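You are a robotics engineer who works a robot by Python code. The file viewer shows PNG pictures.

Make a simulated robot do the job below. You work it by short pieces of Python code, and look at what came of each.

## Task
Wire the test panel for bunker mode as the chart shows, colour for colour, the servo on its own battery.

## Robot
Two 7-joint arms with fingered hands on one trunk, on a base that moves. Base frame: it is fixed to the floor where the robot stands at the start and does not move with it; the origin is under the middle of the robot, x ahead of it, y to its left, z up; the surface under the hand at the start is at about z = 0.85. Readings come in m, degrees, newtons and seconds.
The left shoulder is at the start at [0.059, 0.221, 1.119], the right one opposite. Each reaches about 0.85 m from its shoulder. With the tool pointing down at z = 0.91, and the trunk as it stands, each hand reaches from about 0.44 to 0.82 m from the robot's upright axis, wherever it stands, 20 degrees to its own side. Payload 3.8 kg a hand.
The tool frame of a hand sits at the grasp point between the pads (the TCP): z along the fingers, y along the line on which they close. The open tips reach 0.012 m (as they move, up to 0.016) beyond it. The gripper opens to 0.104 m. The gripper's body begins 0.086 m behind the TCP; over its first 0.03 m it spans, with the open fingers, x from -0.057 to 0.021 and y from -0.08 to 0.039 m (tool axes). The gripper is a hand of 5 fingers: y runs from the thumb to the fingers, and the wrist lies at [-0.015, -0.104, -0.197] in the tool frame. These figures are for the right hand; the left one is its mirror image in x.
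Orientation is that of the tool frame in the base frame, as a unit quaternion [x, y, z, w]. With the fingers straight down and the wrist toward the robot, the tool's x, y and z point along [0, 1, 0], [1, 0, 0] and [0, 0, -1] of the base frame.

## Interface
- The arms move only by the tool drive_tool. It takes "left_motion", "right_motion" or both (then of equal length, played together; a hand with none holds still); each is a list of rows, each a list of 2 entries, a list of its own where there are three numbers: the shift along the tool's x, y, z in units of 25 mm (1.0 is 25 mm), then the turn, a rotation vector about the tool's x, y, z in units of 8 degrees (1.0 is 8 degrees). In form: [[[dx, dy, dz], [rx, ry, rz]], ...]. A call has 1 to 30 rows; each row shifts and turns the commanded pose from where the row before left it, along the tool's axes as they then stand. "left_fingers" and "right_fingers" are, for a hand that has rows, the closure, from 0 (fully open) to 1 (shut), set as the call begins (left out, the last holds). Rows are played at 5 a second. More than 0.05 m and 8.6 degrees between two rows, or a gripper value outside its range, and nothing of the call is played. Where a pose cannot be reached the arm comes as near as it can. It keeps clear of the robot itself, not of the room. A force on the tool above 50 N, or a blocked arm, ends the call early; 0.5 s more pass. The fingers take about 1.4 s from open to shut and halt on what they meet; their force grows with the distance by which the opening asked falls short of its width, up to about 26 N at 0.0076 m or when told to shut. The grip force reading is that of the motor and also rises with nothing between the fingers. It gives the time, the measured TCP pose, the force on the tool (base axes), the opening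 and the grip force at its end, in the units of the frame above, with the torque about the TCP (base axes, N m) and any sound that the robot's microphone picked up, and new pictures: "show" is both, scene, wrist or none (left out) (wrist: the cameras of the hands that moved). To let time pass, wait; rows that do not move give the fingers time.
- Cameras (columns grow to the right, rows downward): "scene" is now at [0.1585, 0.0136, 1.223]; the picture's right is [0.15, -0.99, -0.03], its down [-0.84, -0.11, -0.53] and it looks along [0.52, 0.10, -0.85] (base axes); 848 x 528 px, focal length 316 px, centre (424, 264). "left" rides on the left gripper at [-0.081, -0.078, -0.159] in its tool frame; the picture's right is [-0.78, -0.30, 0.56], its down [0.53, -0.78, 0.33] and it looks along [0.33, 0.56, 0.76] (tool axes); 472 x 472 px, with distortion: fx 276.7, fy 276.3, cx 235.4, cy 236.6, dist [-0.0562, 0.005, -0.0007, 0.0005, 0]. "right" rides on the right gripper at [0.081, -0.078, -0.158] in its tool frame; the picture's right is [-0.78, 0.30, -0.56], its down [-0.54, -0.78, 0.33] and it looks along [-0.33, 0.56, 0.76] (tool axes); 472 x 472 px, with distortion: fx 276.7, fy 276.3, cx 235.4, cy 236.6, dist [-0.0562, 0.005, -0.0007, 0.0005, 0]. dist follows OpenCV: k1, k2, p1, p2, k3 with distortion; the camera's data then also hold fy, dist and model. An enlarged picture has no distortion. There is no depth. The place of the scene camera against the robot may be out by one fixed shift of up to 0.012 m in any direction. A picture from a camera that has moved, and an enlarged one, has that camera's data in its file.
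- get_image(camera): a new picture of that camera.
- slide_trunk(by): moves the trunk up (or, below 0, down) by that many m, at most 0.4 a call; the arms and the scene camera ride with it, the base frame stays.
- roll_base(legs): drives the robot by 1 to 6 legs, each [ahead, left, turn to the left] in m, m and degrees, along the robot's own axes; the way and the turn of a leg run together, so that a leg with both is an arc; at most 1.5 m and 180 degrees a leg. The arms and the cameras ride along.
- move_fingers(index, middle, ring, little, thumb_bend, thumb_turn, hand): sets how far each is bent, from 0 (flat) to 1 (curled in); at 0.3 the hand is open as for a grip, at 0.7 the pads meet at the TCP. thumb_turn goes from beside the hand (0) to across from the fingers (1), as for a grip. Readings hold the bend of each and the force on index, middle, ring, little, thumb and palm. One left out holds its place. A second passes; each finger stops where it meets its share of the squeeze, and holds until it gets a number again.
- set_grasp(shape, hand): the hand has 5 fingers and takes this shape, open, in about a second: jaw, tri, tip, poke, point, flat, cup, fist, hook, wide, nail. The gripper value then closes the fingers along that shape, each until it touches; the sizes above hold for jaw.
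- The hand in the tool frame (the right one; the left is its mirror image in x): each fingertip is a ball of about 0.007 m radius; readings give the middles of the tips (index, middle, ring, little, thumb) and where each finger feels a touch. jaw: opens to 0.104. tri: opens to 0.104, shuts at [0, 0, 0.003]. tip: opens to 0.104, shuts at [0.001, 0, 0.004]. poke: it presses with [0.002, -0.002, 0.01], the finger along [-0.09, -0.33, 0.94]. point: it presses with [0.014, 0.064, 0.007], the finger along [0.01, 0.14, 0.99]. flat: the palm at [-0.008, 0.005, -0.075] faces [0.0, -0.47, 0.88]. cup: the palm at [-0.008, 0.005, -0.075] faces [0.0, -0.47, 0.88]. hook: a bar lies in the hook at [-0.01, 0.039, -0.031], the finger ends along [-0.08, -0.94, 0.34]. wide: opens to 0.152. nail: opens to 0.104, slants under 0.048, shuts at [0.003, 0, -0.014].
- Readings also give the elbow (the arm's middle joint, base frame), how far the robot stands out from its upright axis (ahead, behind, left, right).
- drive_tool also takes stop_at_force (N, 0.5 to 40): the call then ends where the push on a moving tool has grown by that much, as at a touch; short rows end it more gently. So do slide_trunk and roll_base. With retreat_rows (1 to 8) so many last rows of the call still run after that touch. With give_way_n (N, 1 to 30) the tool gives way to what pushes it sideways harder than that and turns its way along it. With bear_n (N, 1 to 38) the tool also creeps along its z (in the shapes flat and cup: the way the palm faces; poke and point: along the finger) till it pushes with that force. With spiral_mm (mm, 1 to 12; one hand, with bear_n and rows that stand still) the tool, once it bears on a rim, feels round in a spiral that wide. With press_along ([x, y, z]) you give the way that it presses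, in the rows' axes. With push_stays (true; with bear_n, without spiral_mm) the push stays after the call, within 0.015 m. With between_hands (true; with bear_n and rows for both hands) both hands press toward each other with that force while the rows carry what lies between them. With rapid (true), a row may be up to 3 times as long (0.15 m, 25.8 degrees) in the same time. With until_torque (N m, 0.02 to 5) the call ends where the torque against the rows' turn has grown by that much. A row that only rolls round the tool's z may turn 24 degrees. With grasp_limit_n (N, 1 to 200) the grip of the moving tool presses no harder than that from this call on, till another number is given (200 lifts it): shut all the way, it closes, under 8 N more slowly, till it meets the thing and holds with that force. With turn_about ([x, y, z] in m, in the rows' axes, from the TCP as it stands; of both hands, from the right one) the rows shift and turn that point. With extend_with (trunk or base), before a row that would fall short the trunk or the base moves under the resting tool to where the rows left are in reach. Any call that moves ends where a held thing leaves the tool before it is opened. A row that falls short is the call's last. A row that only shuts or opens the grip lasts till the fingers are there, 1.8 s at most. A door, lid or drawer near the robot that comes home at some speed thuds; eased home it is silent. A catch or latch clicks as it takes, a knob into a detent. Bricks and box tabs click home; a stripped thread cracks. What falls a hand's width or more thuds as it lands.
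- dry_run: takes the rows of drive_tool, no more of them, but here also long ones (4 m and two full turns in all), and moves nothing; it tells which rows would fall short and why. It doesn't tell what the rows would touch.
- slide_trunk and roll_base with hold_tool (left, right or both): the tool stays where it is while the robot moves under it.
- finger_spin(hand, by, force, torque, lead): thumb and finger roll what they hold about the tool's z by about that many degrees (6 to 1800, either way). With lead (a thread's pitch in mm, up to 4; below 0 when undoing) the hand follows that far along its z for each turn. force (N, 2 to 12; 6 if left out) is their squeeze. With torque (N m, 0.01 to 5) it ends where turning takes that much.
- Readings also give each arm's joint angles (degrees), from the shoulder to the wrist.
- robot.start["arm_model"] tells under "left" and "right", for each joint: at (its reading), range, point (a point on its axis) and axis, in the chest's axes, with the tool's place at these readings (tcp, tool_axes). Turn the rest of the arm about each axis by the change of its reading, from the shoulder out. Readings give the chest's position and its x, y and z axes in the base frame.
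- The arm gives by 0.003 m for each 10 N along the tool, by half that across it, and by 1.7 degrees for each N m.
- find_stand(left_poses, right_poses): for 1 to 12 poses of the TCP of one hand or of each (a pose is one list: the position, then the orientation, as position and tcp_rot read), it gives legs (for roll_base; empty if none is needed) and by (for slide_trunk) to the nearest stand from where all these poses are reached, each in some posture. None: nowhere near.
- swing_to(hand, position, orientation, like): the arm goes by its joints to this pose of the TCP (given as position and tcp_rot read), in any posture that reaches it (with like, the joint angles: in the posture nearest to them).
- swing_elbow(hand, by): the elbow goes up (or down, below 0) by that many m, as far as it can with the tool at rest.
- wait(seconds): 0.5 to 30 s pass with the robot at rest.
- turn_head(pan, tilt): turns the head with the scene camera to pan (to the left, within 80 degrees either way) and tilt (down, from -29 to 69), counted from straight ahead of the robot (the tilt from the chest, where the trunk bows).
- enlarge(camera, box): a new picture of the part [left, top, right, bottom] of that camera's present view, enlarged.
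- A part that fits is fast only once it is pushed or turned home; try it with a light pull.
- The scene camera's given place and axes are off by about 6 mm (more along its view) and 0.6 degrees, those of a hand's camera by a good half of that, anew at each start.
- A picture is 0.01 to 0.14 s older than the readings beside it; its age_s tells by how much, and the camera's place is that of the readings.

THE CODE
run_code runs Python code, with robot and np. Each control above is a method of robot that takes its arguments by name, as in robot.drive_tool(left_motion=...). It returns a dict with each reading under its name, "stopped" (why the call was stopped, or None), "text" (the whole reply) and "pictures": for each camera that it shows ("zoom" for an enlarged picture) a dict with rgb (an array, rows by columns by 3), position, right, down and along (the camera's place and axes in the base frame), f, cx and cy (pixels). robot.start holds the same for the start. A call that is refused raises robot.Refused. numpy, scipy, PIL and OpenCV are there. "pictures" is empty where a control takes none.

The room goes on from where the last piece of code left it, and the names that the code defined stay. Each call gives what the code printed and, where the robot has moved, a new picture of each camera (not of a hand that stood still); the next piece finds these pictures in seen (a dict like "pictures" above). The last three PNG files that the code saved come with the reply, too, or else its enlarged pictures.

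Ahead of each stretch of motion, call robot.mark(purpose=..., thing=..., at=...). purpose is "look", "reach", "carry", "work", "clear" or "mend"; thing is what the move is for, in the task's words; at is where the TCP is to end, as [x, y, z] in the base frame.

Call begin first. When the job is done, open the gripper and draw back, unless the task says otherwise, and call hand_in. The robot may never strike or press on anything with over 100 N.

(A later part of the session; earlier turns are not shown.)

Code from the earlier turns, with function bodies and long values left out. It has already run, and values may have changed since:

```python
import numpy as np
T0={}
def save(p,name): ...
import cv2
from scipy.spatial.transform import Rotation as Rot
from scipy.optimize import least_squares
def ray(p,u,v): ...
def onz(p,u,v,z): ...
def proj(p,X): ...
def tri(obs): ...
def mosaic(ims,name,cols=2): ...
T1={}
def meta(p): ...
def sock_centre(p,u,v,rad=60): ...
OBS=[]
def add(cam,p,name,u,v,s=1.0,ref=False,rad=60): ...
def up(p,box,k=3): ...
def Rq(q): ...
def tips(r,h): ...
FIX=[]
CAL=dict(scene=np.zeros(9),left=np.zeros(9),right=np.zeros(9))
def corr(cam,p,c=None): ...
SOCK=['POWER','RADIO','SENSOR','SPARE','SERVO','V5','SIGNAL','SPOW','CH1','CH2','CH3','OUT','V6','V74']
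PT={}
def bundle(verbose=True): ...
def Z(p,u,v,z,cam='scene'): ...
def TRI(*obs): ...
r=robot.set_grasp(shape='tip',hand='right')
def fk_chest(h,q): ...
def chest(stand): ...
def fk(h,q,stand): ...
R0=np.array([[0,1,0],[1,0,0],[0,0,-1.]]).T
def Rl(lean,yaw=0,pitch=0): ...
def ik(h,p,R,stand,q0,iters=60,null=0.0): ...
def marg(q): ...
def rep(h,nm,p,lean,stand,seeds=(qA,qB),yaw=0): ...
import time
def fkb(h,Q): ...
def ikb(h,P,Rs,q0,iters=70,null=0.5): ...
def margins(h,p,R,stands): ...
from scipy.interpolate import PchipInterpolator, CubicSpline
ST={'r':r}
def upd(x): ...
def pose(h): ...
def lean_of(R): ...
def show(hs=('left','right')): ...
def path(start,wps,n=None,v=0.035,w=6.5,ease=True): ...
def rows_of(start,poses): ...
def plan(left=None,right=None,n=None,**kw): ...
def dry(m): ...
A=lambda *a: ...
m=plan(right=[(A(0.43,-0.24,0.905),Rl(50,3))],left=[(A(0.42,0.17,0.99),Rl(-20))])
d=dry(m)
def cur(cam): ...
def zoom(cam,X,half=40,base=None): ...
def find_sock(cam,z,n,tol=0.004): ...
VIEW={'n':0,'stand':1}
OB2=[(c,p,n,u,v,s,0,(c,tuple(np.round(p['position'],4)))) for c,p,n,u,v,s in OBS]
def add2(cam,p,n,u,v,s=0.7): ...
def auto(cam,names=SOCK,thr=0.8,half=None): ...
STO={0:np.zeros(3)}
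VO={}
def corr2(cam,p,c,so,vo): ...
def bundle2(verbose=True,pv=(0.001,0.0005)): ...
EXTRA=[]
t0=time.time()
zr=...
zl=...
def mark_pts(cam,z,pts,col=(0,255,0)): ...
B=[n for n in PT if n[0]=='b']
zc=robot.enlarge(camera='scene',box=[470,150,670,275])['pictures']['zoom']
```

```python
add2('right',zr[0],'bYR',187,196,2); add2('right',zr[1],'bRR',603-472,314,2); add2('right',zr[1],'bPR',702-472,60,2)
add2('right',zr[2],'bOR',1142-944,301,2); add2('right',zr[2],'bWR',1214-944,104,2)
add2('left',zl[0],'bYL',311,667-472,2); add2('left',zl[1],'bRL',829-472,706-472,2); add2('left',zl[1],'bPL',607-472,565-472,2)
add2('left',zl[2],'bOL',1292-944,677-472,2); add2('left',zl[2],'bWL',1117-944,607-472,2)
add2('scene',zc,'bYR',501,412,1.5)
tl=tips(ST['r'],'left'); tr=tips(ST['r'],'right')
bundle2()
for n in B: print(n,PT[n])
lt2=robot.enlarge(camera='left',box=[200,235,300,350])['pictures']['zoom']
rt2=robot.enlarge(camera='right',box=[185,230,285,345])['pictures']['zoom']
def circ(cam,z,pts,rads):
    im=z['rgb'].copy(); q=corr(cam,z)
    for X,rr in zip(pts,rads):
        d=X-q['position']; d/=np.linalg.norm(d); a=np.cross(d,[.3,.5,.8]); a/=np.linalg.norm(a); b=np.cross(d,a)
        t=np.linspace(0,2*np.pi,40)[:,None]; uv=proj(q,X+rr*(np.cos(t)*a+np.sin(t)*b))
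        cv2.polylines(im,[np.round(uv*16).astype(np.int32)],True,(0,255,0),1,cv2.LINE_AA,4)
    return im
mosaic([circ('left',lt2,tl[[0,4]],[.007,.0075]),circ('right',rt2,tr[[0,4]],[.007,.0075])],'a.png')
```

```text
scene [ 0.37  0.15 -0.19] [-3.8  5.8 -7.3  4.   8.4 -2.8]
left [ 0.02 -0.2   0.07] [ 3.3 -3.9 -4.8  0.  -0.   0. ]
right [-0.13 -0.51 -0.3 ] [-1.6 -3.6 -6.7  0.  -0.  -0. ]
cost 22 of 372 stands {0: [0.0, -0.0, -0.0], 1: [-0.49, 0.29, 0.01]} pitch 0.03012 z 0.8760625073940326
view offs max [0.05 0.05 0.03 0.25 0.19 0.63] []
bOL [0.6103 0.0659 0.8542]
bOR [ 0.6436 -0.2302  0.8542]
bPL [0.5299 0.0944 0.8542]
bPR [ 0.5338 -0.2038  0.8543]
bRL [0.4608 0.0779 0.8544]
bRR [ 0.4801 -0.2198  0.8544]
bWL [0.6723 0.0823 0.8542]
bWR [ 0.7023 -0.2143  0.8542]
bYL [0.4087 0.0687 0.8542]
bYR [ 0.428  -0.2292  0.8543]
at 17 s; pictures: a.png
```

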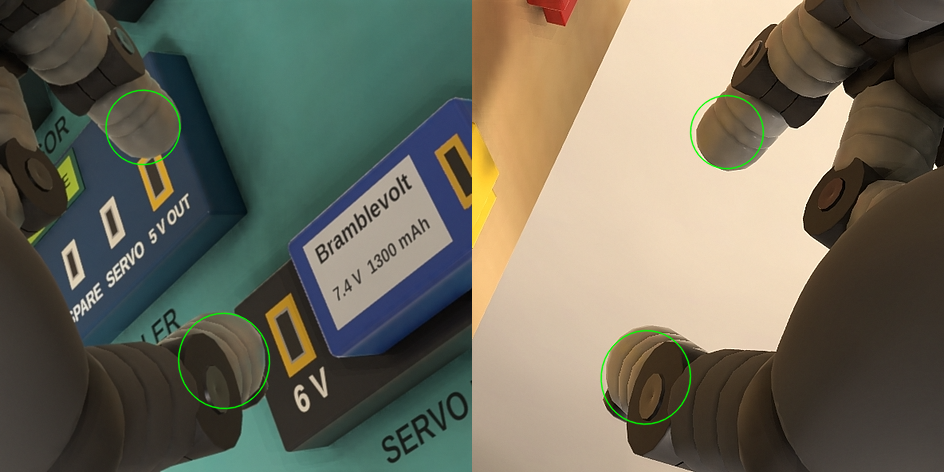

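```python
from scipy.ndimage import map_coordinates, gaussian_filter
DIM=dict(big=dict(L=.020,W=.016,T=.008,Ln=.009,Wn=.012,Tn=.005),small=dict(L=.020,W=.0125,T=.008,Ln=.0065,Wn=.008,Tn=.003))
def kind(c): return 'big' if c[0] in 'RY' else 'small'
def boxes(D): return [(A(0,0,0),A(D['L'],D['W'],D['T'])/2),(A((D['L']+D['Ln'])/2,0,0),A(D['Ln'],D['Wn'],D['Tn'])/2)]
def hit_box(o,P,c,hf):
    d=P-o; t1=(c-hf*0.97-o)/d; t2=(c+hf*0.97-o)/d
    tn=np.minimum(t1,t2).max(1); tf=np.maximum(t1,t2).min(1); return (tn<tf)&(tn<0.9995)
def edge_pts(D,o,n=9):
    # o: camera in plug frame -> visible edge sample points, edge directions, silhouette flag
    P=[];E=[];S=[]; bx=boxes(D)
    for bi,(c,hf) in enumerate(bx):
        for ax in range(3):
            i,j=[k for k in range(3) if k!=ax]
            for si in(-1,1):
                for sj in(-1,1):
                    if bi==1 and i==0 and si==-1: continue
                    vi=si*(o[i]-c[i])>hf[i]; vj=sj*(o[j]-c[j])>hf[j]
                    if not(vi or vj): continue
                    for t in np.linspace(-.8,.8,max(3,int(hf[ax]*2/0.0015))):
                        p=c.copy(); rr=0.00018 if bi==0 else 0.00005; p[ax]+=t*hf[ax]; p[i]+=si*(hf[i]-rr); p[j]+=sj*(hf[j]-rr); P.append(p); E.append(np.eye(3)[ax]); S.append(vi!=vj)
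    P=np.array(P); ok=np.ones(len(P),bool)
    for c,hf in bx+[(A(-D['L']/2-.003,0,0),A(.003,.0025,.0025))]: ok&=~hit_box(o,P,c,hf-0.0002)
    return P[ok],np.array(E)[ok],np.array(S)[ok]
def hit_caps(o,P,caps):
    ok=np.zeros(len(P),bool)
    for c,rr in caps:
        d=P-o; L=np.linalg.norm(d,axis=1); d=d/L[:,None]; t=np.minimum(d@(c-o),L)
        ok|=np.linalg.norm(o+d*t[:,None]-c,axis=1)<rr
    return ok
def draw_plug(cam,z,c,p,R,im=None,col=(0,255,0),q=None):
    im=z['rgb'].copy() if im is None else im; q=q or corr(cam,z); D=DIM[kind(c)]
    P,E,S=edge_pts(D,R.T@(q['position']-p))
    for u,v in proj(q,p+P@R.T): cv2.circle(im,(int(round(u*16)),int(round(v*16))),14,col,-1,cv2.LINE_AA,4)
    u,v=proj(q,p+R@A(-.016,0,0))[0]; cv2.circle(im,(int(round(u*16)),int(round(v*16))),24,(255,0,255),-1,cv2.LINE_AA,4)
    return im
def fit_plug(views,c,p,R,sig=(.003,.003,.003,.15,.15,.15),search=(0.0016,0.001,0.0006,0.0004),caps=(),shift=0.0003,quiet=False):
    D=DIM[kind(c)]; Q=[corr(cam,z) if 'fixed' not in z else z for cam,z in views]; p0,R0_=p.copy(),R.copy(); x=np.zeros(6+2*len(views))
    LAB=[gaussian_filter(cv2.cvtColor(z['rgb'],cv2.COLOR_RGB2LAB).astype(np.float32)*A(.7,1.5,1.5),(1,1,0)) for cam,z in views]
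    get=lambda x:(p0+x[:3],Rot.from_rotvec(x[3:6]).as_matrix()@R0_)
    for sr in search:
        p,R=get(x); T=[]
        for k,(q,lab) in enumerate(zip(Q,LAB)):
            P,E,S=edge_pts(D,R.T@(q['position']-p)); Wp=p+P@R.T; ok=~hit_caps(q['position'],Wp,caps); P,E,S,Wp=P[ok],E[ok],S[ok],Wp[ok]
            if len(P)==0: T.append(None); continue
            sc=q['f']/((p-q['position'])@q['along']); uv=proj(q,Wp)+x[6+2*k:8+2*k]*sc; d=proj(q,Wp+1e-3*E@R.T)-proj(q,Wp); d/=np.linalg.norm(d,axis=1)[:,None]; nn=d[:,::-1]*[-1,1]
            s=np.arange(-sr*sc-1.5,sr*sc+1.6,0.5); pr=0
            for off in(-2,0,2):
                U=uv[:,None]+s[None,:,None]*nn[:,None]+off*d[:,None]
                pr=pr+np.stack([map_coordinates(lab[...,ch],[U[...,1],U[...,0]],order=1,mode='nearest') for ch in range(3)],-1)/3
            g=np.linalg.norm(pr[:,2:]-pr[:,:-2],axis=2); ss=s[1:-1]; j=(g*np.exp(-(ss/(sr*sc*1.3))**2)).argmax(1); gm=g[np.arange(len(g)),j]
            w=np.clip((gm-1.5)/6,0,1)*np.where(S,1,.5)
            T.append((P,nn,uv+ss[j][:,None]*nn,w,sc))
        def res(x):
            p,R=get(x); out=[x[:6]/np.array(sig),x[6:]/shift]
            for k,(q,t) in enumerate(zip(Q,T)):
                if t is None: continue
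                P,nn,tg,w,sc=t; out.append(w*((proj(q,p+P@R.T)+x[6+2*k:8+2*k]*sc-tg)*nn).sum(1)/max(1.0,sc*0.0002))
            return np.concatenate(out)
        s=least_squares(res,x,loss='cauchy',x_scale=np.r_[[1e-3]*3,[.05]*3,[1e-3]*(2*len(views))]); x=s.x
    p,R=get(x)
    if not quiet: print(c,'fit moved',np.round(x[:3]*1000,1),np.round(np.degrees(x[3:6]),1),'shifts',np.round(x[6:]*1000,1),'cost %.0f/%d'%(s.cost,len(s.fun)))
    return p,R
def Rflat(yaw,sgn):  # nose along sgn*y turned by yaw; cols a,w,t
    a=Rot.from_euler('z',yaw,degrees=True).apply([0,sgn,0]); return np.stack([a,np.cross([0,0,1],a),[0,0,1]],1)
PL={}; ims=[]
V=dict(YL=[('left',zl[0]),('scene',T1['pl2']),('scene',T0['pl2'])],RL=[('left',zl[1]),('scene',T1['pl2']),('scene',T0['pl2'])],PL=[('left',zl[1]),('scene',T1['pl1']),('scene',T0['pl1'])],
       OL=[('left',zl[2]),('scene',T1['pl1']),('scene',T0['pl1'])],WL=[('left',zl[2]),('scene',T1['pl1']),('scene',T0['pl1'])],
       YR=[('right',zr[0]),('scene',T1['pr2']),('scene',T0['pr2'])],RR=[('right',zr[1]),('scene',T1['pr2']),('scene',T0['pr2'])],PR=[('right',zr[1]),('scene',T1['pr2']),('scene',T0['pr1'])],
       OR=[('right',zr[2]),('scene',T1['pr1']),('scene',T0['pr1'])],WR=[('right',zr[2]),('scene',T1['pr1']),('scene',T0['pr1'])])
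def crop(im,cam,z,X,half=120,out=360,q=None):
    u,v=proj(q or corr(cam,z),X)[0]; k=out/(2*half); M=np.array([[k,0,out/2-k*u],[0,k,out/2-k*v]]); return cv2.warpAffine(im,M,(out,out),flags=cv2.INTER_CUBIC)
for c,vs in V.items():
    R=Rflat(4,1 if c[1]=='L' else -1); p=PT['b'+c]+R[:,0]*0.016
    p,R=fit_plug(vs,c,p,R,sig=(.002,.002,.0005,.002,.002,.1),shift=0.0006); PL[c]=(p,R)
    print('   ',p,'yaw %.1f'%np.degrees(np.arctan2(-R[0,0]*np.sign(R[1,0]),abs(R[1,0]))))
    if c[0] in 'YO': ims+=[crop(draw_plug(cam,z,c,p,R),cam,z,p,130) for cam,z in vs]
mosaic(ims,'a.png',3)
```

```text
YL fit moved [-0.3 -0.1  0.3] [ 0.  -0.   0.1] shifts [-0.4 -1.3 -0.1 -0.3  0.3 -0. ] cost 32/334
    [0.4073 0.0846 0.8545] yaw 4.1
RL fit moved [ 0.4  0.1 -0.3] [ 0.  -0.   0.2] shifts [-0.1 -0.8 -0.2 -0.1  0.2  0.2] cost 20/333
    [0.4601 0.0939 0.8541] yaw 4.2
PL fit moved [ 0.6 -0.3  0.3] [-0.  -0.  -3.1] shifts [-0.1 -0.9 -0.3 -0.2  0.2  0.1] cost 13/289
    [0.5295 0.1101 0.8544] yaw 0.9
OL fit moved [-0.4 -0.   0.1] [ 0.  -1.7  2.6] shifts [-0.1 -0.4 -0.3 -0.1  0.2  0.3] cost 11/280
    [0.6088 0.0818 0.8542] yaw 6.6
WL fit moved [ 0.3 -0.  -0.1] [-0.  -2.7  2.1] shifts [ 0.1 -0.3 -0.3 -0.   0.2  0.2] cost 14/305
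    [0.6715 0.0983 0.8541] yaw 6.1
YR fit moved [-1.2  2.1  1.3] [ 1.8 -0.1  0.9] shifts [ 0.2 -0.2  0.1 -0.4  0.3  0. ] cost 30/321
    [ 0.4279 -0.2431  0.8556] yaw 4.9
RR fit moved [-0.2  0.9  0. ] [ 2.  -2.3  1.4] shifts [ 0.6  0.4 -0.2 -0.3  0.1  0. ] cost 28/321
    [ 0.481  -0.2349  0.8544] yaw 5.4
PR fit moved [-1.3  0.7  0.4] [ 1.3 -1.9 -1.4] shifts [ 0.4  0.4 -0.3 -0.3  0.   0.1] cost 17/277
    [ 0.5335 -0.219   0.8547] yaw 2.6
OR fit moved [0.1 0.7 0.1] [ 0.7 -2.4  3.4] shifts [ 0.4  0.6 -0.3 -0.2 -0.   0.1] cost 20/278
    [ 0.6448 -0.2455  0.8544] yaw 7.4
WR fit moved [0.4 0.5 0.1] [ 0.1 -1.3  2. ] shifts [ 0.6  0.5 -0.6 -0.1 -0.2  0.1] cost 22/278
    [ 0.7038 -0.2298  0.8543] yaw 6.0
at 17 s; pictures: a.png
```

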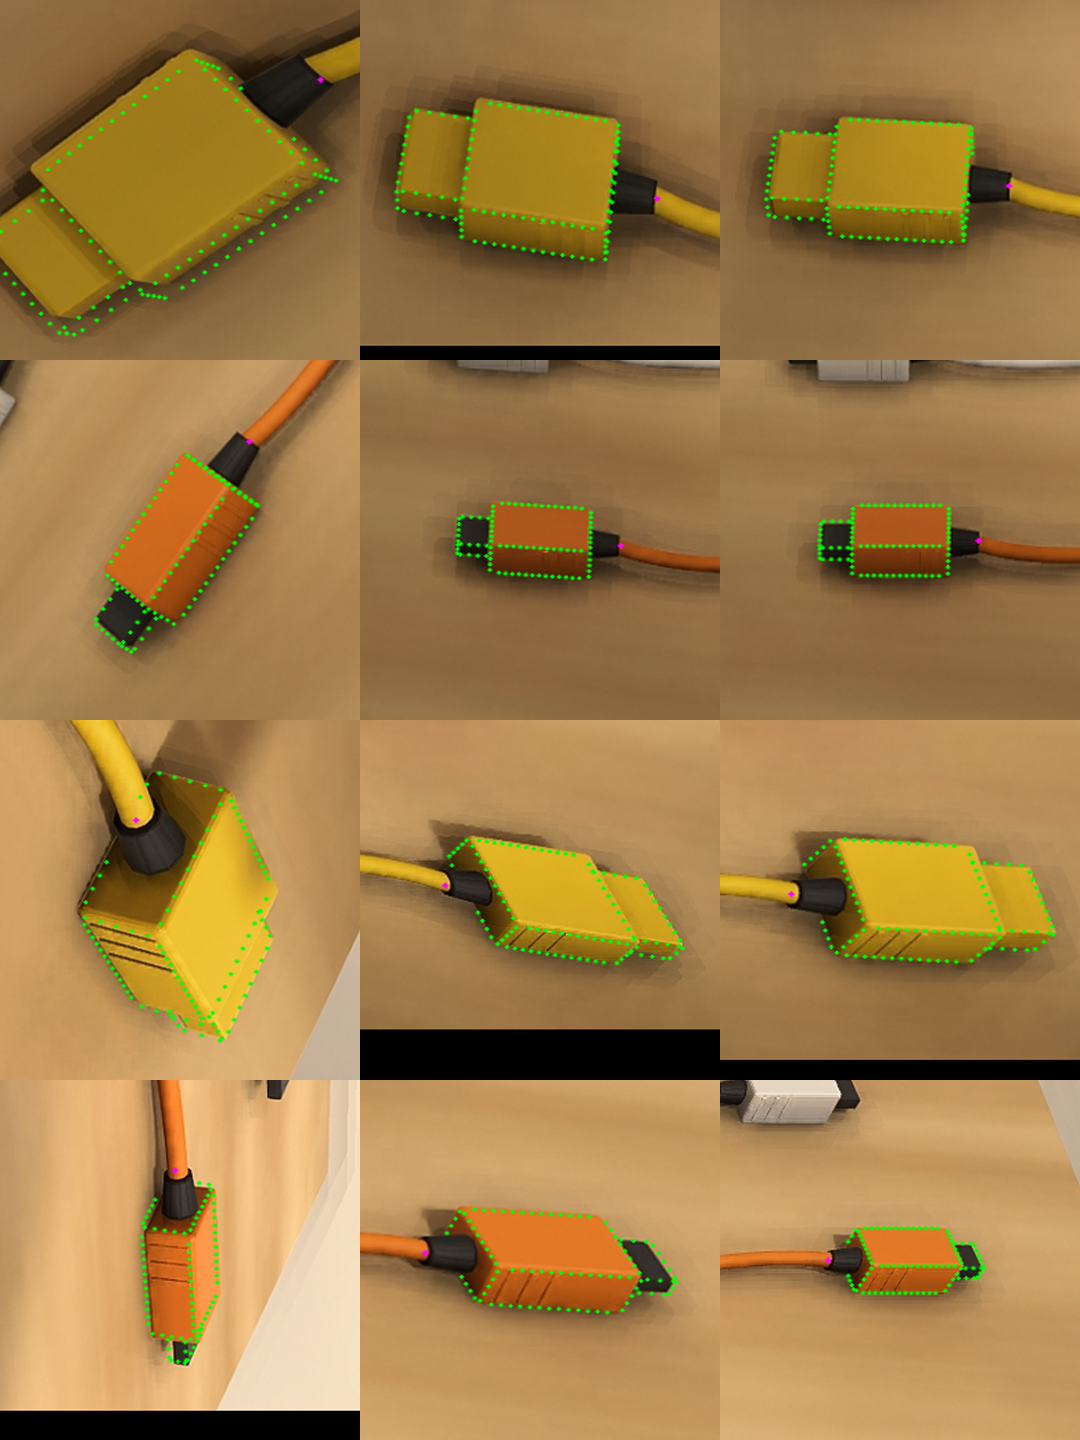

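```python
def fit_plug(views,c,p,R,sig=(.003,.003,.003,.15,.15,.15),search=(0.0014,0.001,0.0006,0.0004,0.0003),caps=(),shift=0.0003,quiet=False,D=None,score=False):
    D=D or DIM[kind(c)]; Q=[corr(cam,z) if 'fixed' not in z else z for cam,z in views]; p0,R0_=p.copy(),R.copy(); x=np.zeros(6+2*len(views))
    for cam,z in views:
        if 'lab' not in z: z['lab']=gaussian_filter(cv2.cvtColor(z['rgb'],cv2.COLOR_RGB2LAB).astype(np.float32)*A(.7,1.5,1.5),(1,1,0))
    get=lambda x:(p0+x[:3],Rot.from_rotvec(x[3:6]).as_matrix()@R0_)
    for sr in search:
        p,R=get(x); T=[]
        for k,(q,(cam,z)) in enumerate(zip(Q,views)):
            lab=z['lab']
            P,E,S=edge_pts(D,R.T@(q['position']-p)); Wp=p+P@R.T; ok=~hit_caps(q['position'],Wp,caps); P,E,S,Wp=P[ok],E[ok],S[ok],Wp[ok]
            if len(P)==0: T.append(None); continue
            sc=q['f']/((p-q['position'])@q['along']); uv=proj(q,Wp)+x[6+2*k:8+2*k]*sc; d=proj(q,Wp+1e-3*E@R.T)-proj(q,Wp); d/=np.linalg.norm(d,axis=1)[:,None]; nn=d[:,::-1]*[-1,1]
            s=np.arange(-sr*sc-1.5,sr*sc+1.6,0.25); pr=0
            for off in(-2,0,2):
                U=uv[:,None]+s[None,:,None]*nn[:,None]+off*d[:,None]
                pr=pr+np.stack([map_coordinates(lab[...,ch],[U[...,1],U[...,0]],order=1,mode='nearest') for ch in range(3)],-1)/3
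            g=np.linalg.norm(pr[:,4:]-pr[:,:-4],axis=2); ss=s[2:-2]; j=(g*np.exp(-(ss/(sr*sc*1.5))**2)).argmax(1); gm=g[np.arange(len(g)),j]
            w=np.clip((gm-1.5)/6,0,1)*np.where(S,1,.5)
            T.append((P,nn,uv+ss[j][:,None]*nn,w,sc))
        def res(x):
            p,R=get(x); out=[x[:6]/np.array(sig),x[6:]/shift]
            for k,(q,t) in enumerate(zip(Q,T)):
                if t is None: continue
                P,nn,tg,w,sc=t; e=((proj(q,p+P@R.T)+x[6+2*k:8+2*k]*sc-tg)*nn).sum(1)/max(1.0,sc*0.0002); cc=max(1,sr/0.0005)
                out.append(w*np.sign(e)*cc*np.sqrt(np.log1p((e/cc)**2)))
            return np.concatenate(out)
        s=least_squares(res,x,x_scale=np.r_[[1e-3]*3,[.05]*3,[1e-3]*(2*len(views))],max_nfev=20); x=s.x
    p,R=get(x); sc_=sum(t[3].sum() for t in T if t is not None)-2*s.cost
    if not quiet: print(c,'fit moved',np.round(x[:3]*1000,1),np.round(np.degrees(x[3:6]),1),'shifts',np.round(x[6:]*1000,1),'cost %.0f/%d score %.0f'%(s.cost,len(s.fun),sc_))
    ST['shifts']=x[6:]
    return (p,R,sc_) if score else (p,R)
def meta(p): return {k:v for k,v in p.items() if k not in('rgb','lab')}
for kd,cs in (('big',['YL','RL','YR','RR']),('small',['OL','PL','OR','PR'])):
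    for key in ['T','W','Tn','Wn','Ln','L']:
        sc=[]; vals=DIM[kd][key]+A(-.001,-.0005,0,.0005,.001)
        for val in vals:
            D=dict(DIM[kd]); D[key]=val; tot=0
            for c in cs:
                R=PL[c][1]; R=Rflat(np.degrees(np.arctan2(-R[0,0]*np.sign(R[1,0]),abs(R[1,0]))),np.sign(R[1,0])); p=PT['b'+c]+R[:,0]*0.016
                tot+=fit_plug(V[c],c,p,R,sig=(.002,.002,.0005,.002,.002,.1),shift=0.0007,quiet=True,D=D,score=True,search=(.0012,.0006,.0003))[2]
            sc.append(tot)
        DIM[kd][key]=float(vals[np.argmax(sc)]); print(kd,key,np.round(sc),DIM[kd][key])
```

```text
big T [635. 688. 767. 828. 832.] 0.009000000000000001
big W [696. 817. 832. 718. 551.] 0.016
big Tn [872. 867. 832. 784. 749.] 0.004
big Wn [793. 829. 872. 865. 824.] 0.012
big Ln [806. 861. 872. 804. 776.] 0.009
big L [746. 856. 872. 777. 739.] 0.02
small T [598. 702. 774. 783. 755.] 0.0085
small W [666. 758. 783. 763. 731.] 0.0125
small Tn [788. 797. 783. 752. 717.] 0.0025
small Wn [759. 787. 797. 791. 786.] 0.008
small Ln [711. 798. 797. 734. 732.] 0.006
small L [672. 746. 798. 781. 752.] 0.02
at 17 s; pictures: none, as the robot has not moved
```

```python
DIM['big'].update(T=.0088,Tn=.0044); DIM['small'].update(T=.0083,Tn=.0026,Ln=.0062)
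def yaw_of(R): return float(np.degrees(np.arctan2(-R[0,0]*np.sign(R[1,0]),abs(R[1,0]))))
for c,vs in V.items():
    R=Rflat(yaw_of(PL[c][1]),np.sign(PL[c][1][1,0])); p=PT['b'+c]+R[:,0]*0.016
    p,R=fit_plug(vs,c,p,R,sig=(.002,.002,.0005,.002,.002,.1),shift=0.0007,quiet=True); PL[c]=(p,R); print(c,p,'%.1f'%yaw_of(R),np.round(ST['shifts']*1000,1))
PIN=dict(right=A(0.0005,-0.0005,0.0042),left=A(-0.0003,-0.0008,0.0036))
def grasp_pose(h,c,lean,dz=0.0,back=0.003):
    p,R=PL[c]; Rt=Rl(lean,yaw_of(R)); g=p-R[:,0]*back; g[2]=0.8573+dz
    return g-Rt@PIN[h],Rt
def tipinfo(h):
    r=ST['r']; t=tips(r,h); print(h,'index',t[0],'thumb',t[4],'tool',r[h+'_fingertips'][0],r[h+'_fingertips'][4],'ff',r[h+'_finger forces'],'T',r[h+'_ft_torque'],[(k,v) for k,v in r.items() if k.startswith(h) and 'touch' in k])
g=grasp_pose('right','YR',55,0.010)
robot.mark(purpose='reach',thing='yellow cable, right plug',at=grasp_pose('right','YR',55)[0].tolist())
m=plan(right=[g],v=0.015); dry(m)
upd(robot.drive_tool(**m)); show(['right']); tipinfo('right'); print('err',pose('right')[0]-g[0])
z=zoom('right',PL['YR'][0],50); t=tips(ST['r'],'right')
z2=dict(z); z2['rgb']=draw_plug('right',z,'YR',*PL['YR']); mosaic([circ('right',z2,t[[0,4]],[.0068,.0075])],'a.png',1)
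```

```text
YL [0.4081 0.0845 0.854 ] 3.9 [-0.2 -0.7 -0.3  0.1  0.   0.3]
RL [0.4608 0.094  0.8537] 3.9 [ 0.2 -0.4 -0.3  0.3  0.1  0.5]
PL [0.5297 0.1101 0.8543] 0.8 [-0.2 -0.6 -0.5 -0.1 -0.   0.2]
OL [0.6081 0.0817 0.8546] 6.5 [-0.3 -0.4 -0.5 -0.2  0.   0.2]
WL [0.6708 0.0982 0.8544] 6.3 [-0.1 -0.3 -0.4 -0.2  0.1  0.1]
YR [ 0.4299 -0.2451  0.8537] 4.0 [ 0.4  0.7 -0.2  0.3 -0.2  0.5]
RR [ 0.4826 -0.2361  0.8538] 4.2 [ 0.3  0.8 -0.7  0.5 -0.6  0.8]
PR [ 0.5341 -0.2195  0.8544] 1.0 [ 0.3  0.4 -0.5 -0.1 -0.2  0.3]
OR [ 0.645  -0.2456  0.8543] 6.5 [ 0.4  0.6 -0.3 -0.2 -0.1  0.2]
WR [ 0.7039 -0.2298  0.8544] 5.4 [ 0.5  0.6 -0.5 -0.  -0.2  0.2]
5 rows: every row is in reach
right fingertips at the last pose, as now bent (base frame): [[0.455, -0.238, 0.866], [0.424, -0.204, 0.903], [0.421, -0.207, 0.921], [0.421, -0.209, 0.934], [0.406, -0.242, 0.867]]
r [ 0.4315 -0.2367  0.8684] lean,yaw,pitch [55.2  4.4  0. ] F [0.4, -0.4, -0.8] w 0.0327 g 0.0 q [ 106   42 -119  120 -150  104 -121] elb [0.2265, -0.3785, 1.1325]
t 18.7 base [-0.0712, 0.0181, -0.1] chest [-0.048, 0.0216, 1.126] []
right index [ 0.4559 -0.238   0.8649] thumb [ 0.4066 -0.2417  0.8659] tool [0.0011, 0.0242, 0.0046] [0.0003, -0.0252, 0.0039] ff [0.1, 0.0, 0.0, 0.0, 0.1, 0.1] T [-0.02, 0.04, -0.01] []
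err [ 0.0015  0.0022 -0.0017]
at 19 s; pictures: scene, right, a.png
```

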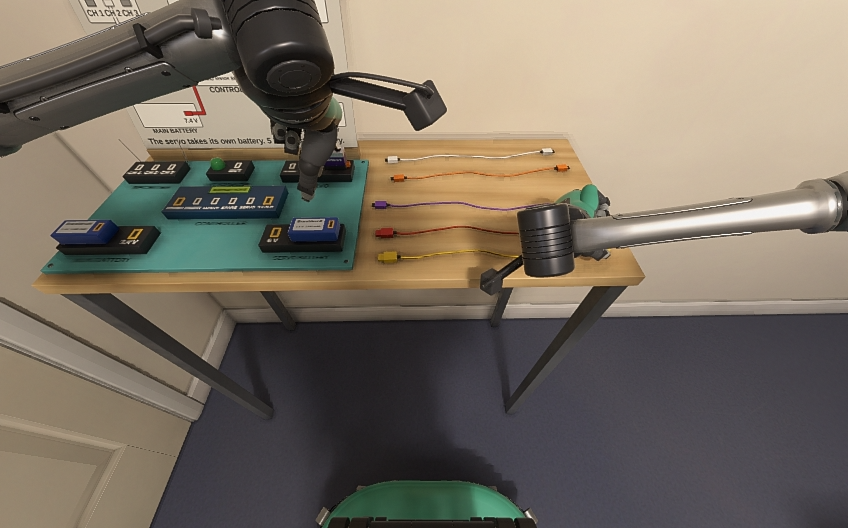

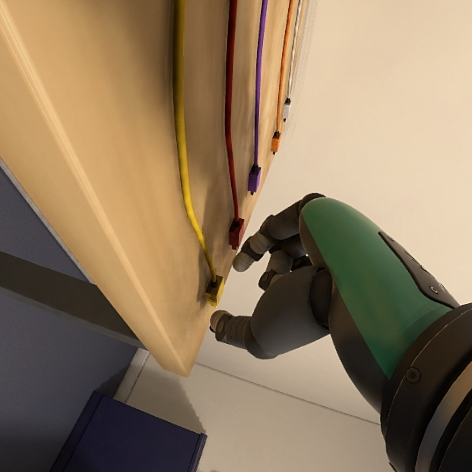

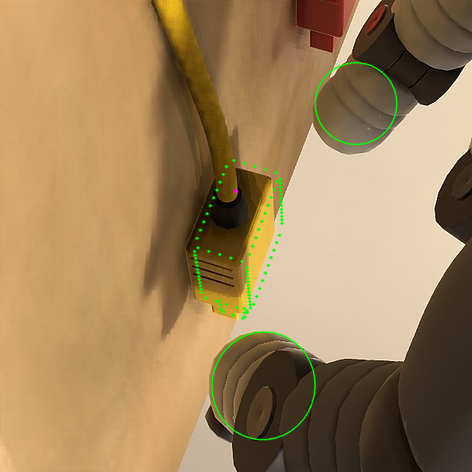

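```python
g=grasp_pose('right','YR',55,-0.003)
p,R=pose('right'); mid=grasp_pose('right','YR',55,0.003)
rows=rows_of((p,R),[mid,grasp_pose('right','YR',55,0.001),grasp_pose('right','YR',55,-0.0005),grasp_pose('right','YR',55,-0.002),g])
upd(robot.drive_tool(right_motion=rows,stop_at_force=2.5)); show(['right']); tipinfo('right'); print('err',pose('right')[0]-grasp_pose('right','YR',55)[0]); print(ST['r']['text'][:300])
def look(h,c,pr=None,name='a.png',half=45):
    pr=pr or PL[c]; z=zoom(h,pr[0],half); t=tips(ST['r'],h)
    z2=dict(z); z2['rgb']=draw_plug(h,z,c,*pr); mosaic([z,circ(h,z2,t[[0,4]],[.0068,.0075])],name,2); return z
z=look('right','YR')
```

```text
STOPPED: stopped in row 5 (right hand): the force on the tool changed by as much as was asked; the commanded pose now lies on the row's line, as far along as the tool got
r [ 0.4294 -0.2395  0.861 ] lean,yaw,pitch [54.8  3.8 -0.1] F [0.8, 0.0, -0.1] w 0.0327 g 0.1 q [ 105   42 -120  119 -151  103 -120] elb [0.2237, -0.3779, 1.1295]
t 20.3 base [-0.0711, 0.0181, -0.1] chest [-0.048, 0.0216, 1.126] []
right index [ 0.4539 -0.2409  0.8582] thumb [ 0.4058 -0.2436  0.859 ] tool [0.0006, 0.0244, 0.0041] [0.0002, -0.0238, 0.0032] ff [0.1, 0.0, 0.0, 0.0, 0.1, 0.1] T [0.02, 0.01, 0.01] []
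err [-0.0006 -0.0006  0.0009]
clock: 20.3
left_position: [0.4206, 0.1721, 0.9893]
left_tcp_rot: [0.697, 0.696, 0.124, -0.122]
left_ft_force: [-0.1, -0.2, 0.1]
left_ft_torque: [-0.01, 0.0, 0.03]
left_gripper_width: 0.0325
left_finger_force: 0.0
left_shape: tip
left_bend: [0.57, 0.93, 0.95, 0.96, 0.57, 1.0]
left_finger forces: [0.
at 20 s; pictures: scene, right, a.png
```

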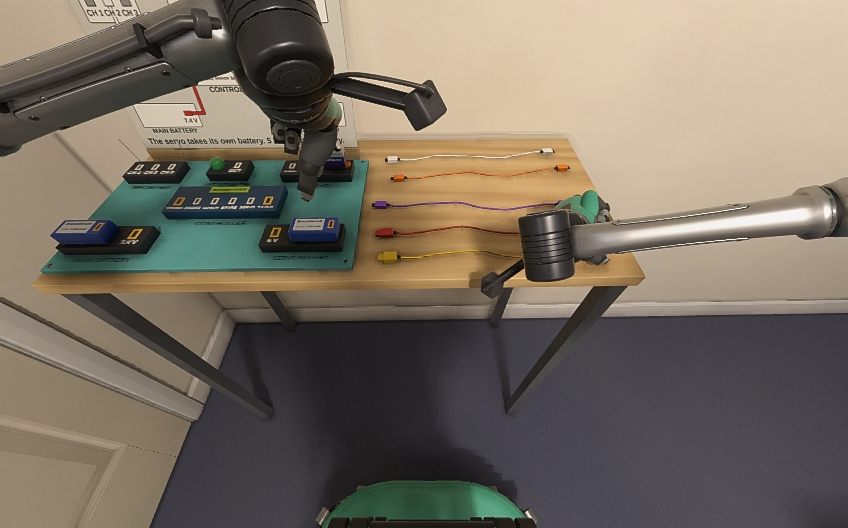

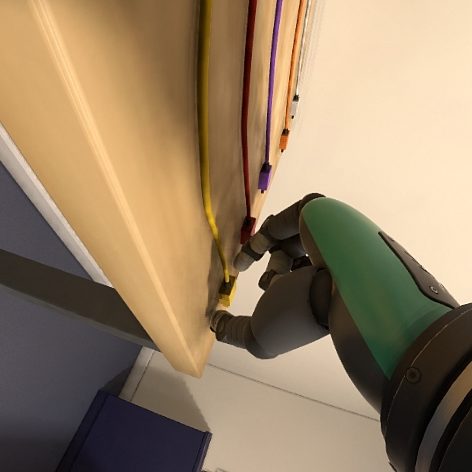

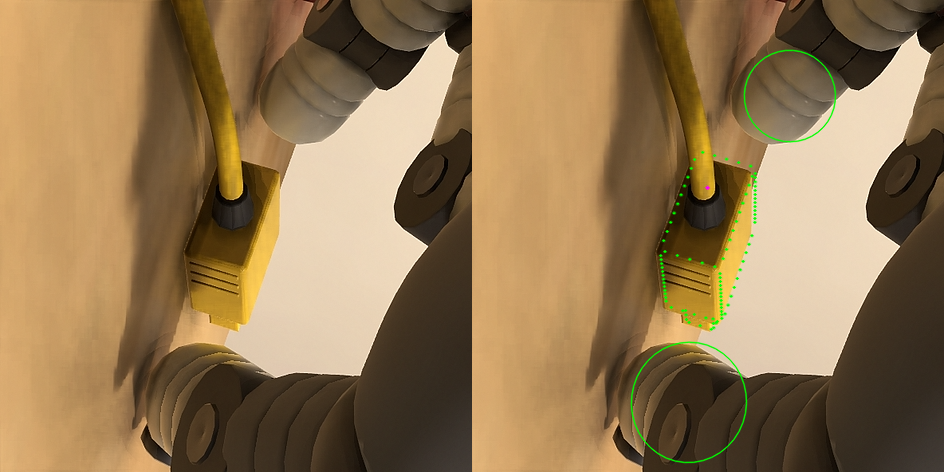

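```python
Z0=[[0,0,0],[0,0,0]]
def down(h): return (pose(h)[1].T@A(0,0,-1)).tolist()
upd(robot.drive_tool(right_motion=[Z0]*4,right_fingers=1.0,grasp_limit_n=14,bear_n=2,press_along=down('right'))); show(['right']); tipinfo('right'); print(ST['r']['text'][-700:])
z=look('right','YR')
```

```text
r [ 0.4302 -0.2403  0.8598] lean,yaw,pitch [54.8  3.8 -0.1] F [-0.4, -0.8, 3.4] w 0.0113 g 13.5 q [ 105   42 -120  119 -151  103 -120] elb [0.2237, -0.3779, 1.1295]
t 22.7 base [-0.0712, 0.0181, -0.1] chest [-0.0484, 0.0217, 1.126] []
right index [ 0.4448 -0.2427  0.8576] thumb [ 0.4191 -0.2434  0.8582] tool [-0.0001, 0.0144, 0.0041] [-0.0001, -0.0113, 0.0028] ff [16.0, 0.0, 0.0, 0.1, 14.2, 0.0] T [-0.03, -0.04, 0.0] [('right_touch', [[0.0012, 0.0099, 0.005], None, None, None, [0.0003, -0.0065, 0.003]])]

right_fingertips: [[-0.0001, 0.0144, 0.0041], [-0.0081, -0.0022, -0.0565], [-0.0254, -0.0064, -0.0635], [-0.0354, -0.0075, -0.0705], [-0.0001, -0.0113, 0.0028]]
right_touch: [[0.0012, 0.0099, 0.005], -, -, -, [0.0003, -0.0065, 0.003]]
right_joint angles: [105.1, 42.4, -119.7, 119.3, -151.0, 103.4, -119.6]
right_elbow: [0.2237, -0.3779, 1.1295]
right joints allow a turn about the tool's z of: [50.0, -50.0]
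trunk travel left (down, up): [-0.201, 0.256]
robot x, y, heading: [-0.0712, 0.0181, -0.1]
stands out: [0.536, 0.364, 0.469, 0.47]
chest position: [-0.0484, 0.0217, 1.126]
chest axes: [[0.9853, 0.0017, -0.1711], [-0.0017, 1.0, -0.0001], [0.1711, 0.0004, 0.9853]]
head pan, tilt: [0.0, 42.0]
at 23 s; pictures: scene, right, a.png
```

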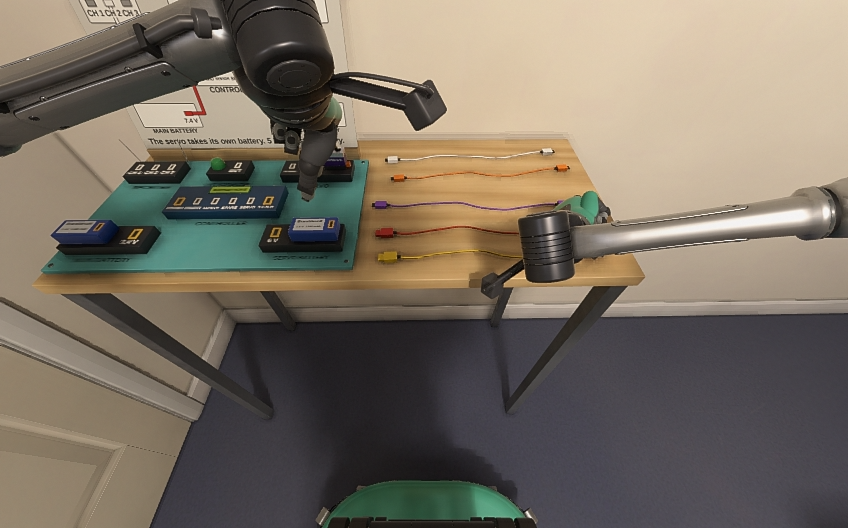

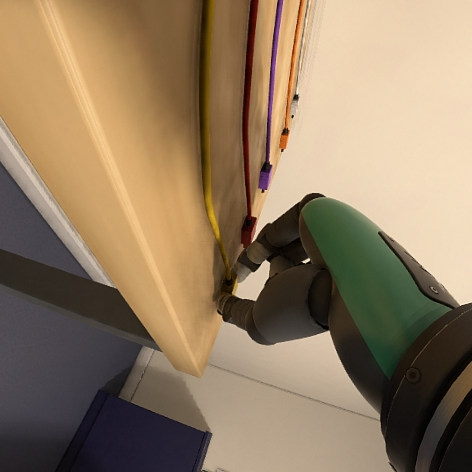

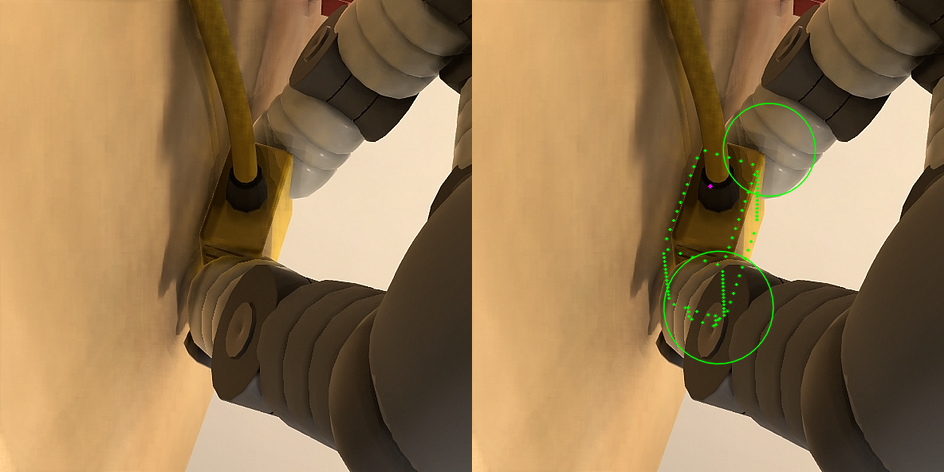

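```python
p,R=pose('right')
INH={}
def hold(h,c,pr): p,R=pose(h); INH[h]=(c,R.T@(pr[0]-p),R.T@pr[1])
def held(h): p,R=pose(h); c,a,B_=INH[h]; return p+R@a,R@B_
hold('right','YR',(PL['YR'][0]+A(0.002,0,0.0003),PL['YR'][1]))
robot.mark(purpose='carry',thing='yellow cable, right plug',at=[0.43,-0.16,0.925])
m=plan(right=[(p+A(0,0.004,0.02),Rl(50,3.8)),(A(0.43,-0.16,0.925),Rl(-35,1.5))]); d=dry(m)
if d.get('every row is in reach') is not None or 'every row' in d['text']:
    upd(robot.drive_tool(**m)); show(['right']); tipinfo('right')
    z=look('right','YR',held('right')); zs_=zoom('scene',held('right')[0],44); mosaic([draw_plug('scene',zs_,'YR',*held('right'))],'b.png',1)
```

```text
16 rows: every row is in reach
right fingertips at the last pose, as now bent (base frame): [[0.442, -0.157, 0.921], [0.426, -0.2, 0.966], [0.424, -0.217, 0.962], [0.423, -0.23, 0.961], [0.417, -0.158, 0.922]]
r [ 0.4284 -0.1596  0.9244] lean,yaw,pitch [-34.9   1.3  -0.1] F [0.2, -0.5, -1.5] w 0.0113 g 14.2 q [  99   81  -96  123  -99   35 -124] elb [0.0642, -0.4864, 1.1158]
t 26.4 base [-0.0712, 0.0181, -0.1] chest [-0.048, 0.0215, 1.126] []
right index [ 0.4428 -0.157   0.921 ] thumb [ 0.4171 -0.1583  0.922 ] tool [-0.0001, 0.0144, 0.0041] [-0.0001, -0.0113, 0.0028] ff [13.5, 0.0, 0.0, 0.1, 13.5, 0.0] T [0.02, 0.02, -0.01] [('right_touch', [[-0.0001, 0.0101, 0.004], None, None, None, [0.0003, -0.0055, 0.0025]])]
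at 26 s; pictures: scene, right, a.png, b.png
```

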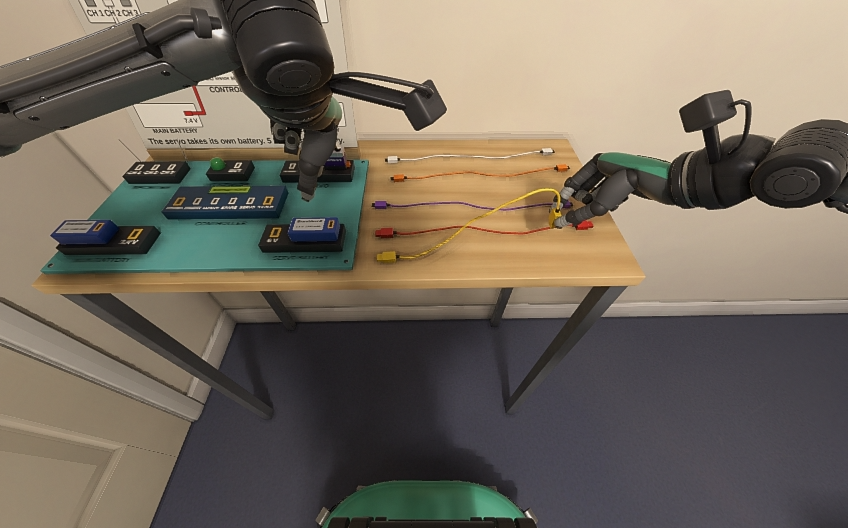

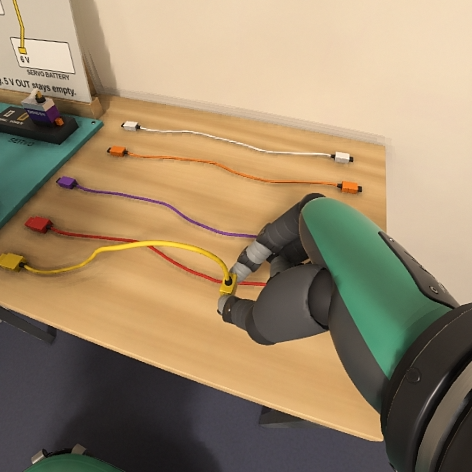

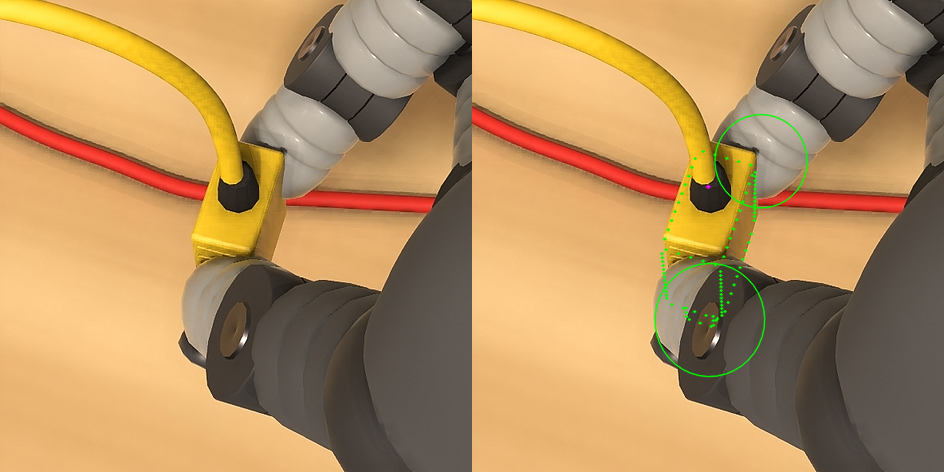

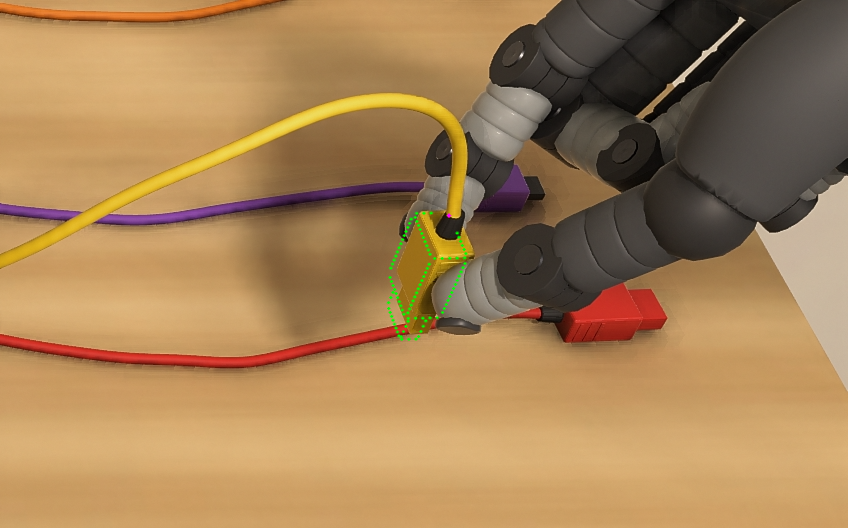

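```python
def caps_of(h):
    p,R=pose(h); t=np.array(ST['r'][h+'_fingertips']); C=[]
    for k,d,rr in ((0,A(0,.55,-.83),.0072),(4,A(0,-.6,-.8),.008)):
        for s in (0,.005,.010,.015): C.append((p+R@(t[k]+d*s),rr+s*0.12))
    return C
def measure_held(h,cams=None,half=None,sig=(.002,.002,.002,.08,.08,.08),name='a.png',shift=0.0006,hs=None):
    c=INH[h][0]; pr=held(h); cams=cams or [h,'scene']; vs=[(cam,zoom(cam,pr[0],44 if cam=='scene' else 40)) for cam in cams]
    p,R=fit_plug(vs,c,*pr,sig=sig,caps=caps_of(h),shift=shift,search=(.002,.0014,.001,.0006,.0004,.0003)); sh=ST['shifts']
    hold(h,c,(p,R)); ims=[];ims2=[]
    for k,(cam,z) in enumerate(vs):
        q=corr(cam,z); sc=q['f']/((p-q['position'])@q['along']); q['cx']+=sh[2*k]*sc; q['cy']+=sh[2*k+1]*sc
        ims.append(crop(draw_plug(cam,z,c,p,R,q=q),cam,z,p,sc*0.024,450,q)); ims2.append(crop(z['rgb'],cam,z,p,sc*0.024,450,q))
    mosaic(ims+ims2,name,len(ims))
    D=DIM[kind(c)]; print('plug',p,'axis',R[:,0],'wide',R[:,1],'nose',p+R[:,0]*(D['L']/2+D['Ln']),'in tool',INH[h][1])
    return vs
vs=measure_held('right')
sc=corr('scene',seen['scene']); rc=corr('right',seen['right'])
cs=[(405,258),(420,255),(440,243),(460,228),(480,215),(500,204),(520,196),(540,190),(555,192)]
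cr=np.array([(27,268),(40,273),(60,271),(80,264),(100,253),(120,246),(150,243),(180,246),(205,254),(222,265),(228,278)],float)
crs=np.array([np.interp(np.linspace(0,len(cr)-1,300),np.arange(len(cr)),cr[:,k]) for k in (0,1)]).T
for u,v in cs:
    best=min((tri([(sc,u,v),(rc,*w)]) for w in crs),key=lambda t:t[1][0]); print(best[0],round(best[1][0],4))
zl_=zoom('left',PL['YL'][0],40); zs_=zoom('scene',PL['YL'][0],44)
pr=fit_plug([('left',zl_),('scene',zs_)],'YL',*PL['YL'],sig=(.003,.003,.001,.02,.05,.1),shift=0.0007); print(pr[0],yaw_of(pr[1]))
mosaic([crop(draw_plug(c_,z_,'YL',*pr),c_,z_,pr[0],150) for c_,z_ in [('left',zl_),('scene',zs_)]],'b.png')
```

```text
YR fit moved [ 0.3 -0.7  1.8] [-1.8 -2.   1.5] shifts [-0.4 -1.   0.7  0.7] cost 7/143 score 84
plug [ 0.43   -0.1545  0.9213] axis [ 0.039  -0.035  -0.9986] wide [0.998  0.0511 0.0372] nose [ 0.4308 -0.1552  0.9023] in tool [0.0023 0.0017 0.0054]
[0.624  0.0817 0.5911] 0.0
[0.6282 0.0421 0.5985] 0.0001
[0.4181 0.0077 0.8761] 0.0
[ 0.3889 -0.015   0.9375] 0.0
[ 0.4401 -0.0504  0.9131] 0.0004
[ 0.4259 -0.0719  0.9455] 0.0011
[ 0.4132 -0.0903  0.971 ] 0.0001
[ 0.3715 -0.094   1.0135] 0.0
[ 0.4278 -0.1403  0.9662] 0.0
YL fit moved [-0.   1.6 -0.3] [0.4 0.5 1.4] shifts [-0.1  0.   0.2 -0.1] cost 7/226 score 161
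[0.4081 0.0862 0.8537] 5.333663457375025
at 26 s; pictures: a.png, b.png
```

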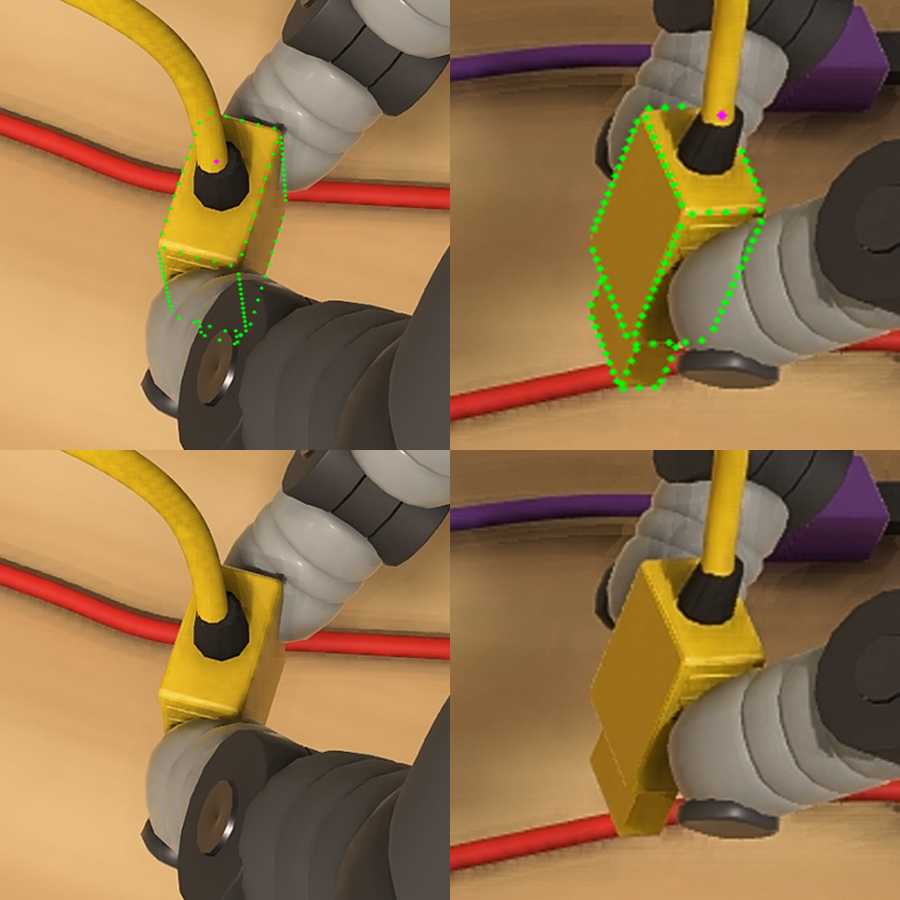

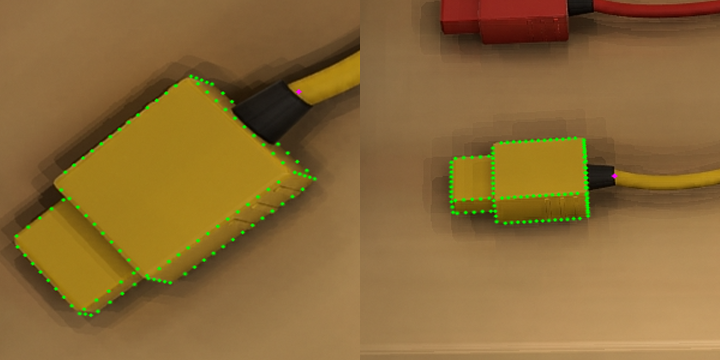

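```python
PL['YL']=(pr[0],Rflat(yaw_of(pr[1]),1))
g=grasp_pose('left','YL',-52,0.012); g1=grasp_pose('left','YL',-49,0.04)
robot.mark(purpose='reach',thing='yellow cable, left plug',at=grasp_pose('left','YL',-52)[0].tolist())
m=plan(left=[g1,g],right=[(A(0.428,-0.169,0.895),pose('right')[1])],v=0.025,w=5); d=dry(m)
if 'every row' in d['text']:
    upd(robot.drive_tool(**m)); show(); tipinfo('left'); print('err',pose('left')[0]-g[0])
    z=look('left','YL')
```

```text
10 rows: every row is in reach
left fingertips at the last pose, as now bent (base frame): [[0.431, 0.086, 0.869], [0.409, 0.049, 0.907], [0.404, 0.052, 0.925], [0.403, 0.054, 0.939], [0.383, 0.081, 0.87]]
right fingertips at the last pose, as now bent (base frame): [[0.442, -0.167, 0.892], [0.427, -0.21, 0.938], [0.424, -0.228, 0.935], [0.424, -0.24, 0.931], [0.417, -0.168, 0.892]]
l [0.4085 0.0812 0.8705] lean,yaw,pitch [-52.1   5.3  -0.1] F [-0.1, -0.1, -0.1] w 0.0325 g 0.0 q [ 110    0 -118   93   63 -110   78] elb [0.2804, 0.2127, 1.1572]
r [ 0.428  -0.1699  0.8956] lean,yaw,pitch [-34.9   1.3  -0.1] F [0.6, -0.6, -0.1] w 0.0113 g 14.1 q [  97   82  -99  122 -100   31 -126] elb [0.0622, -0.4855, 1.1071]
t 28.9 base [-0.0711, 0.0181, -0.1] chest [-0.0482, 0.0198, 1.1257] []
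left index [0.4307 0.0865 0.8683] thumb [0.3841 0.0808 0.8679] tool [0.0002, 0.0226, 0.0039] [-0.0009, -0.0243, 0.003] ff [0.1, 0.0, 0.1, 0.0, 0.0, 0.0] T [-0.01, 0.01, 0.0] []
err [-0.0009  0.0006 -0.0013]
at 29 s; pictures: scene, right, left, a.png
```

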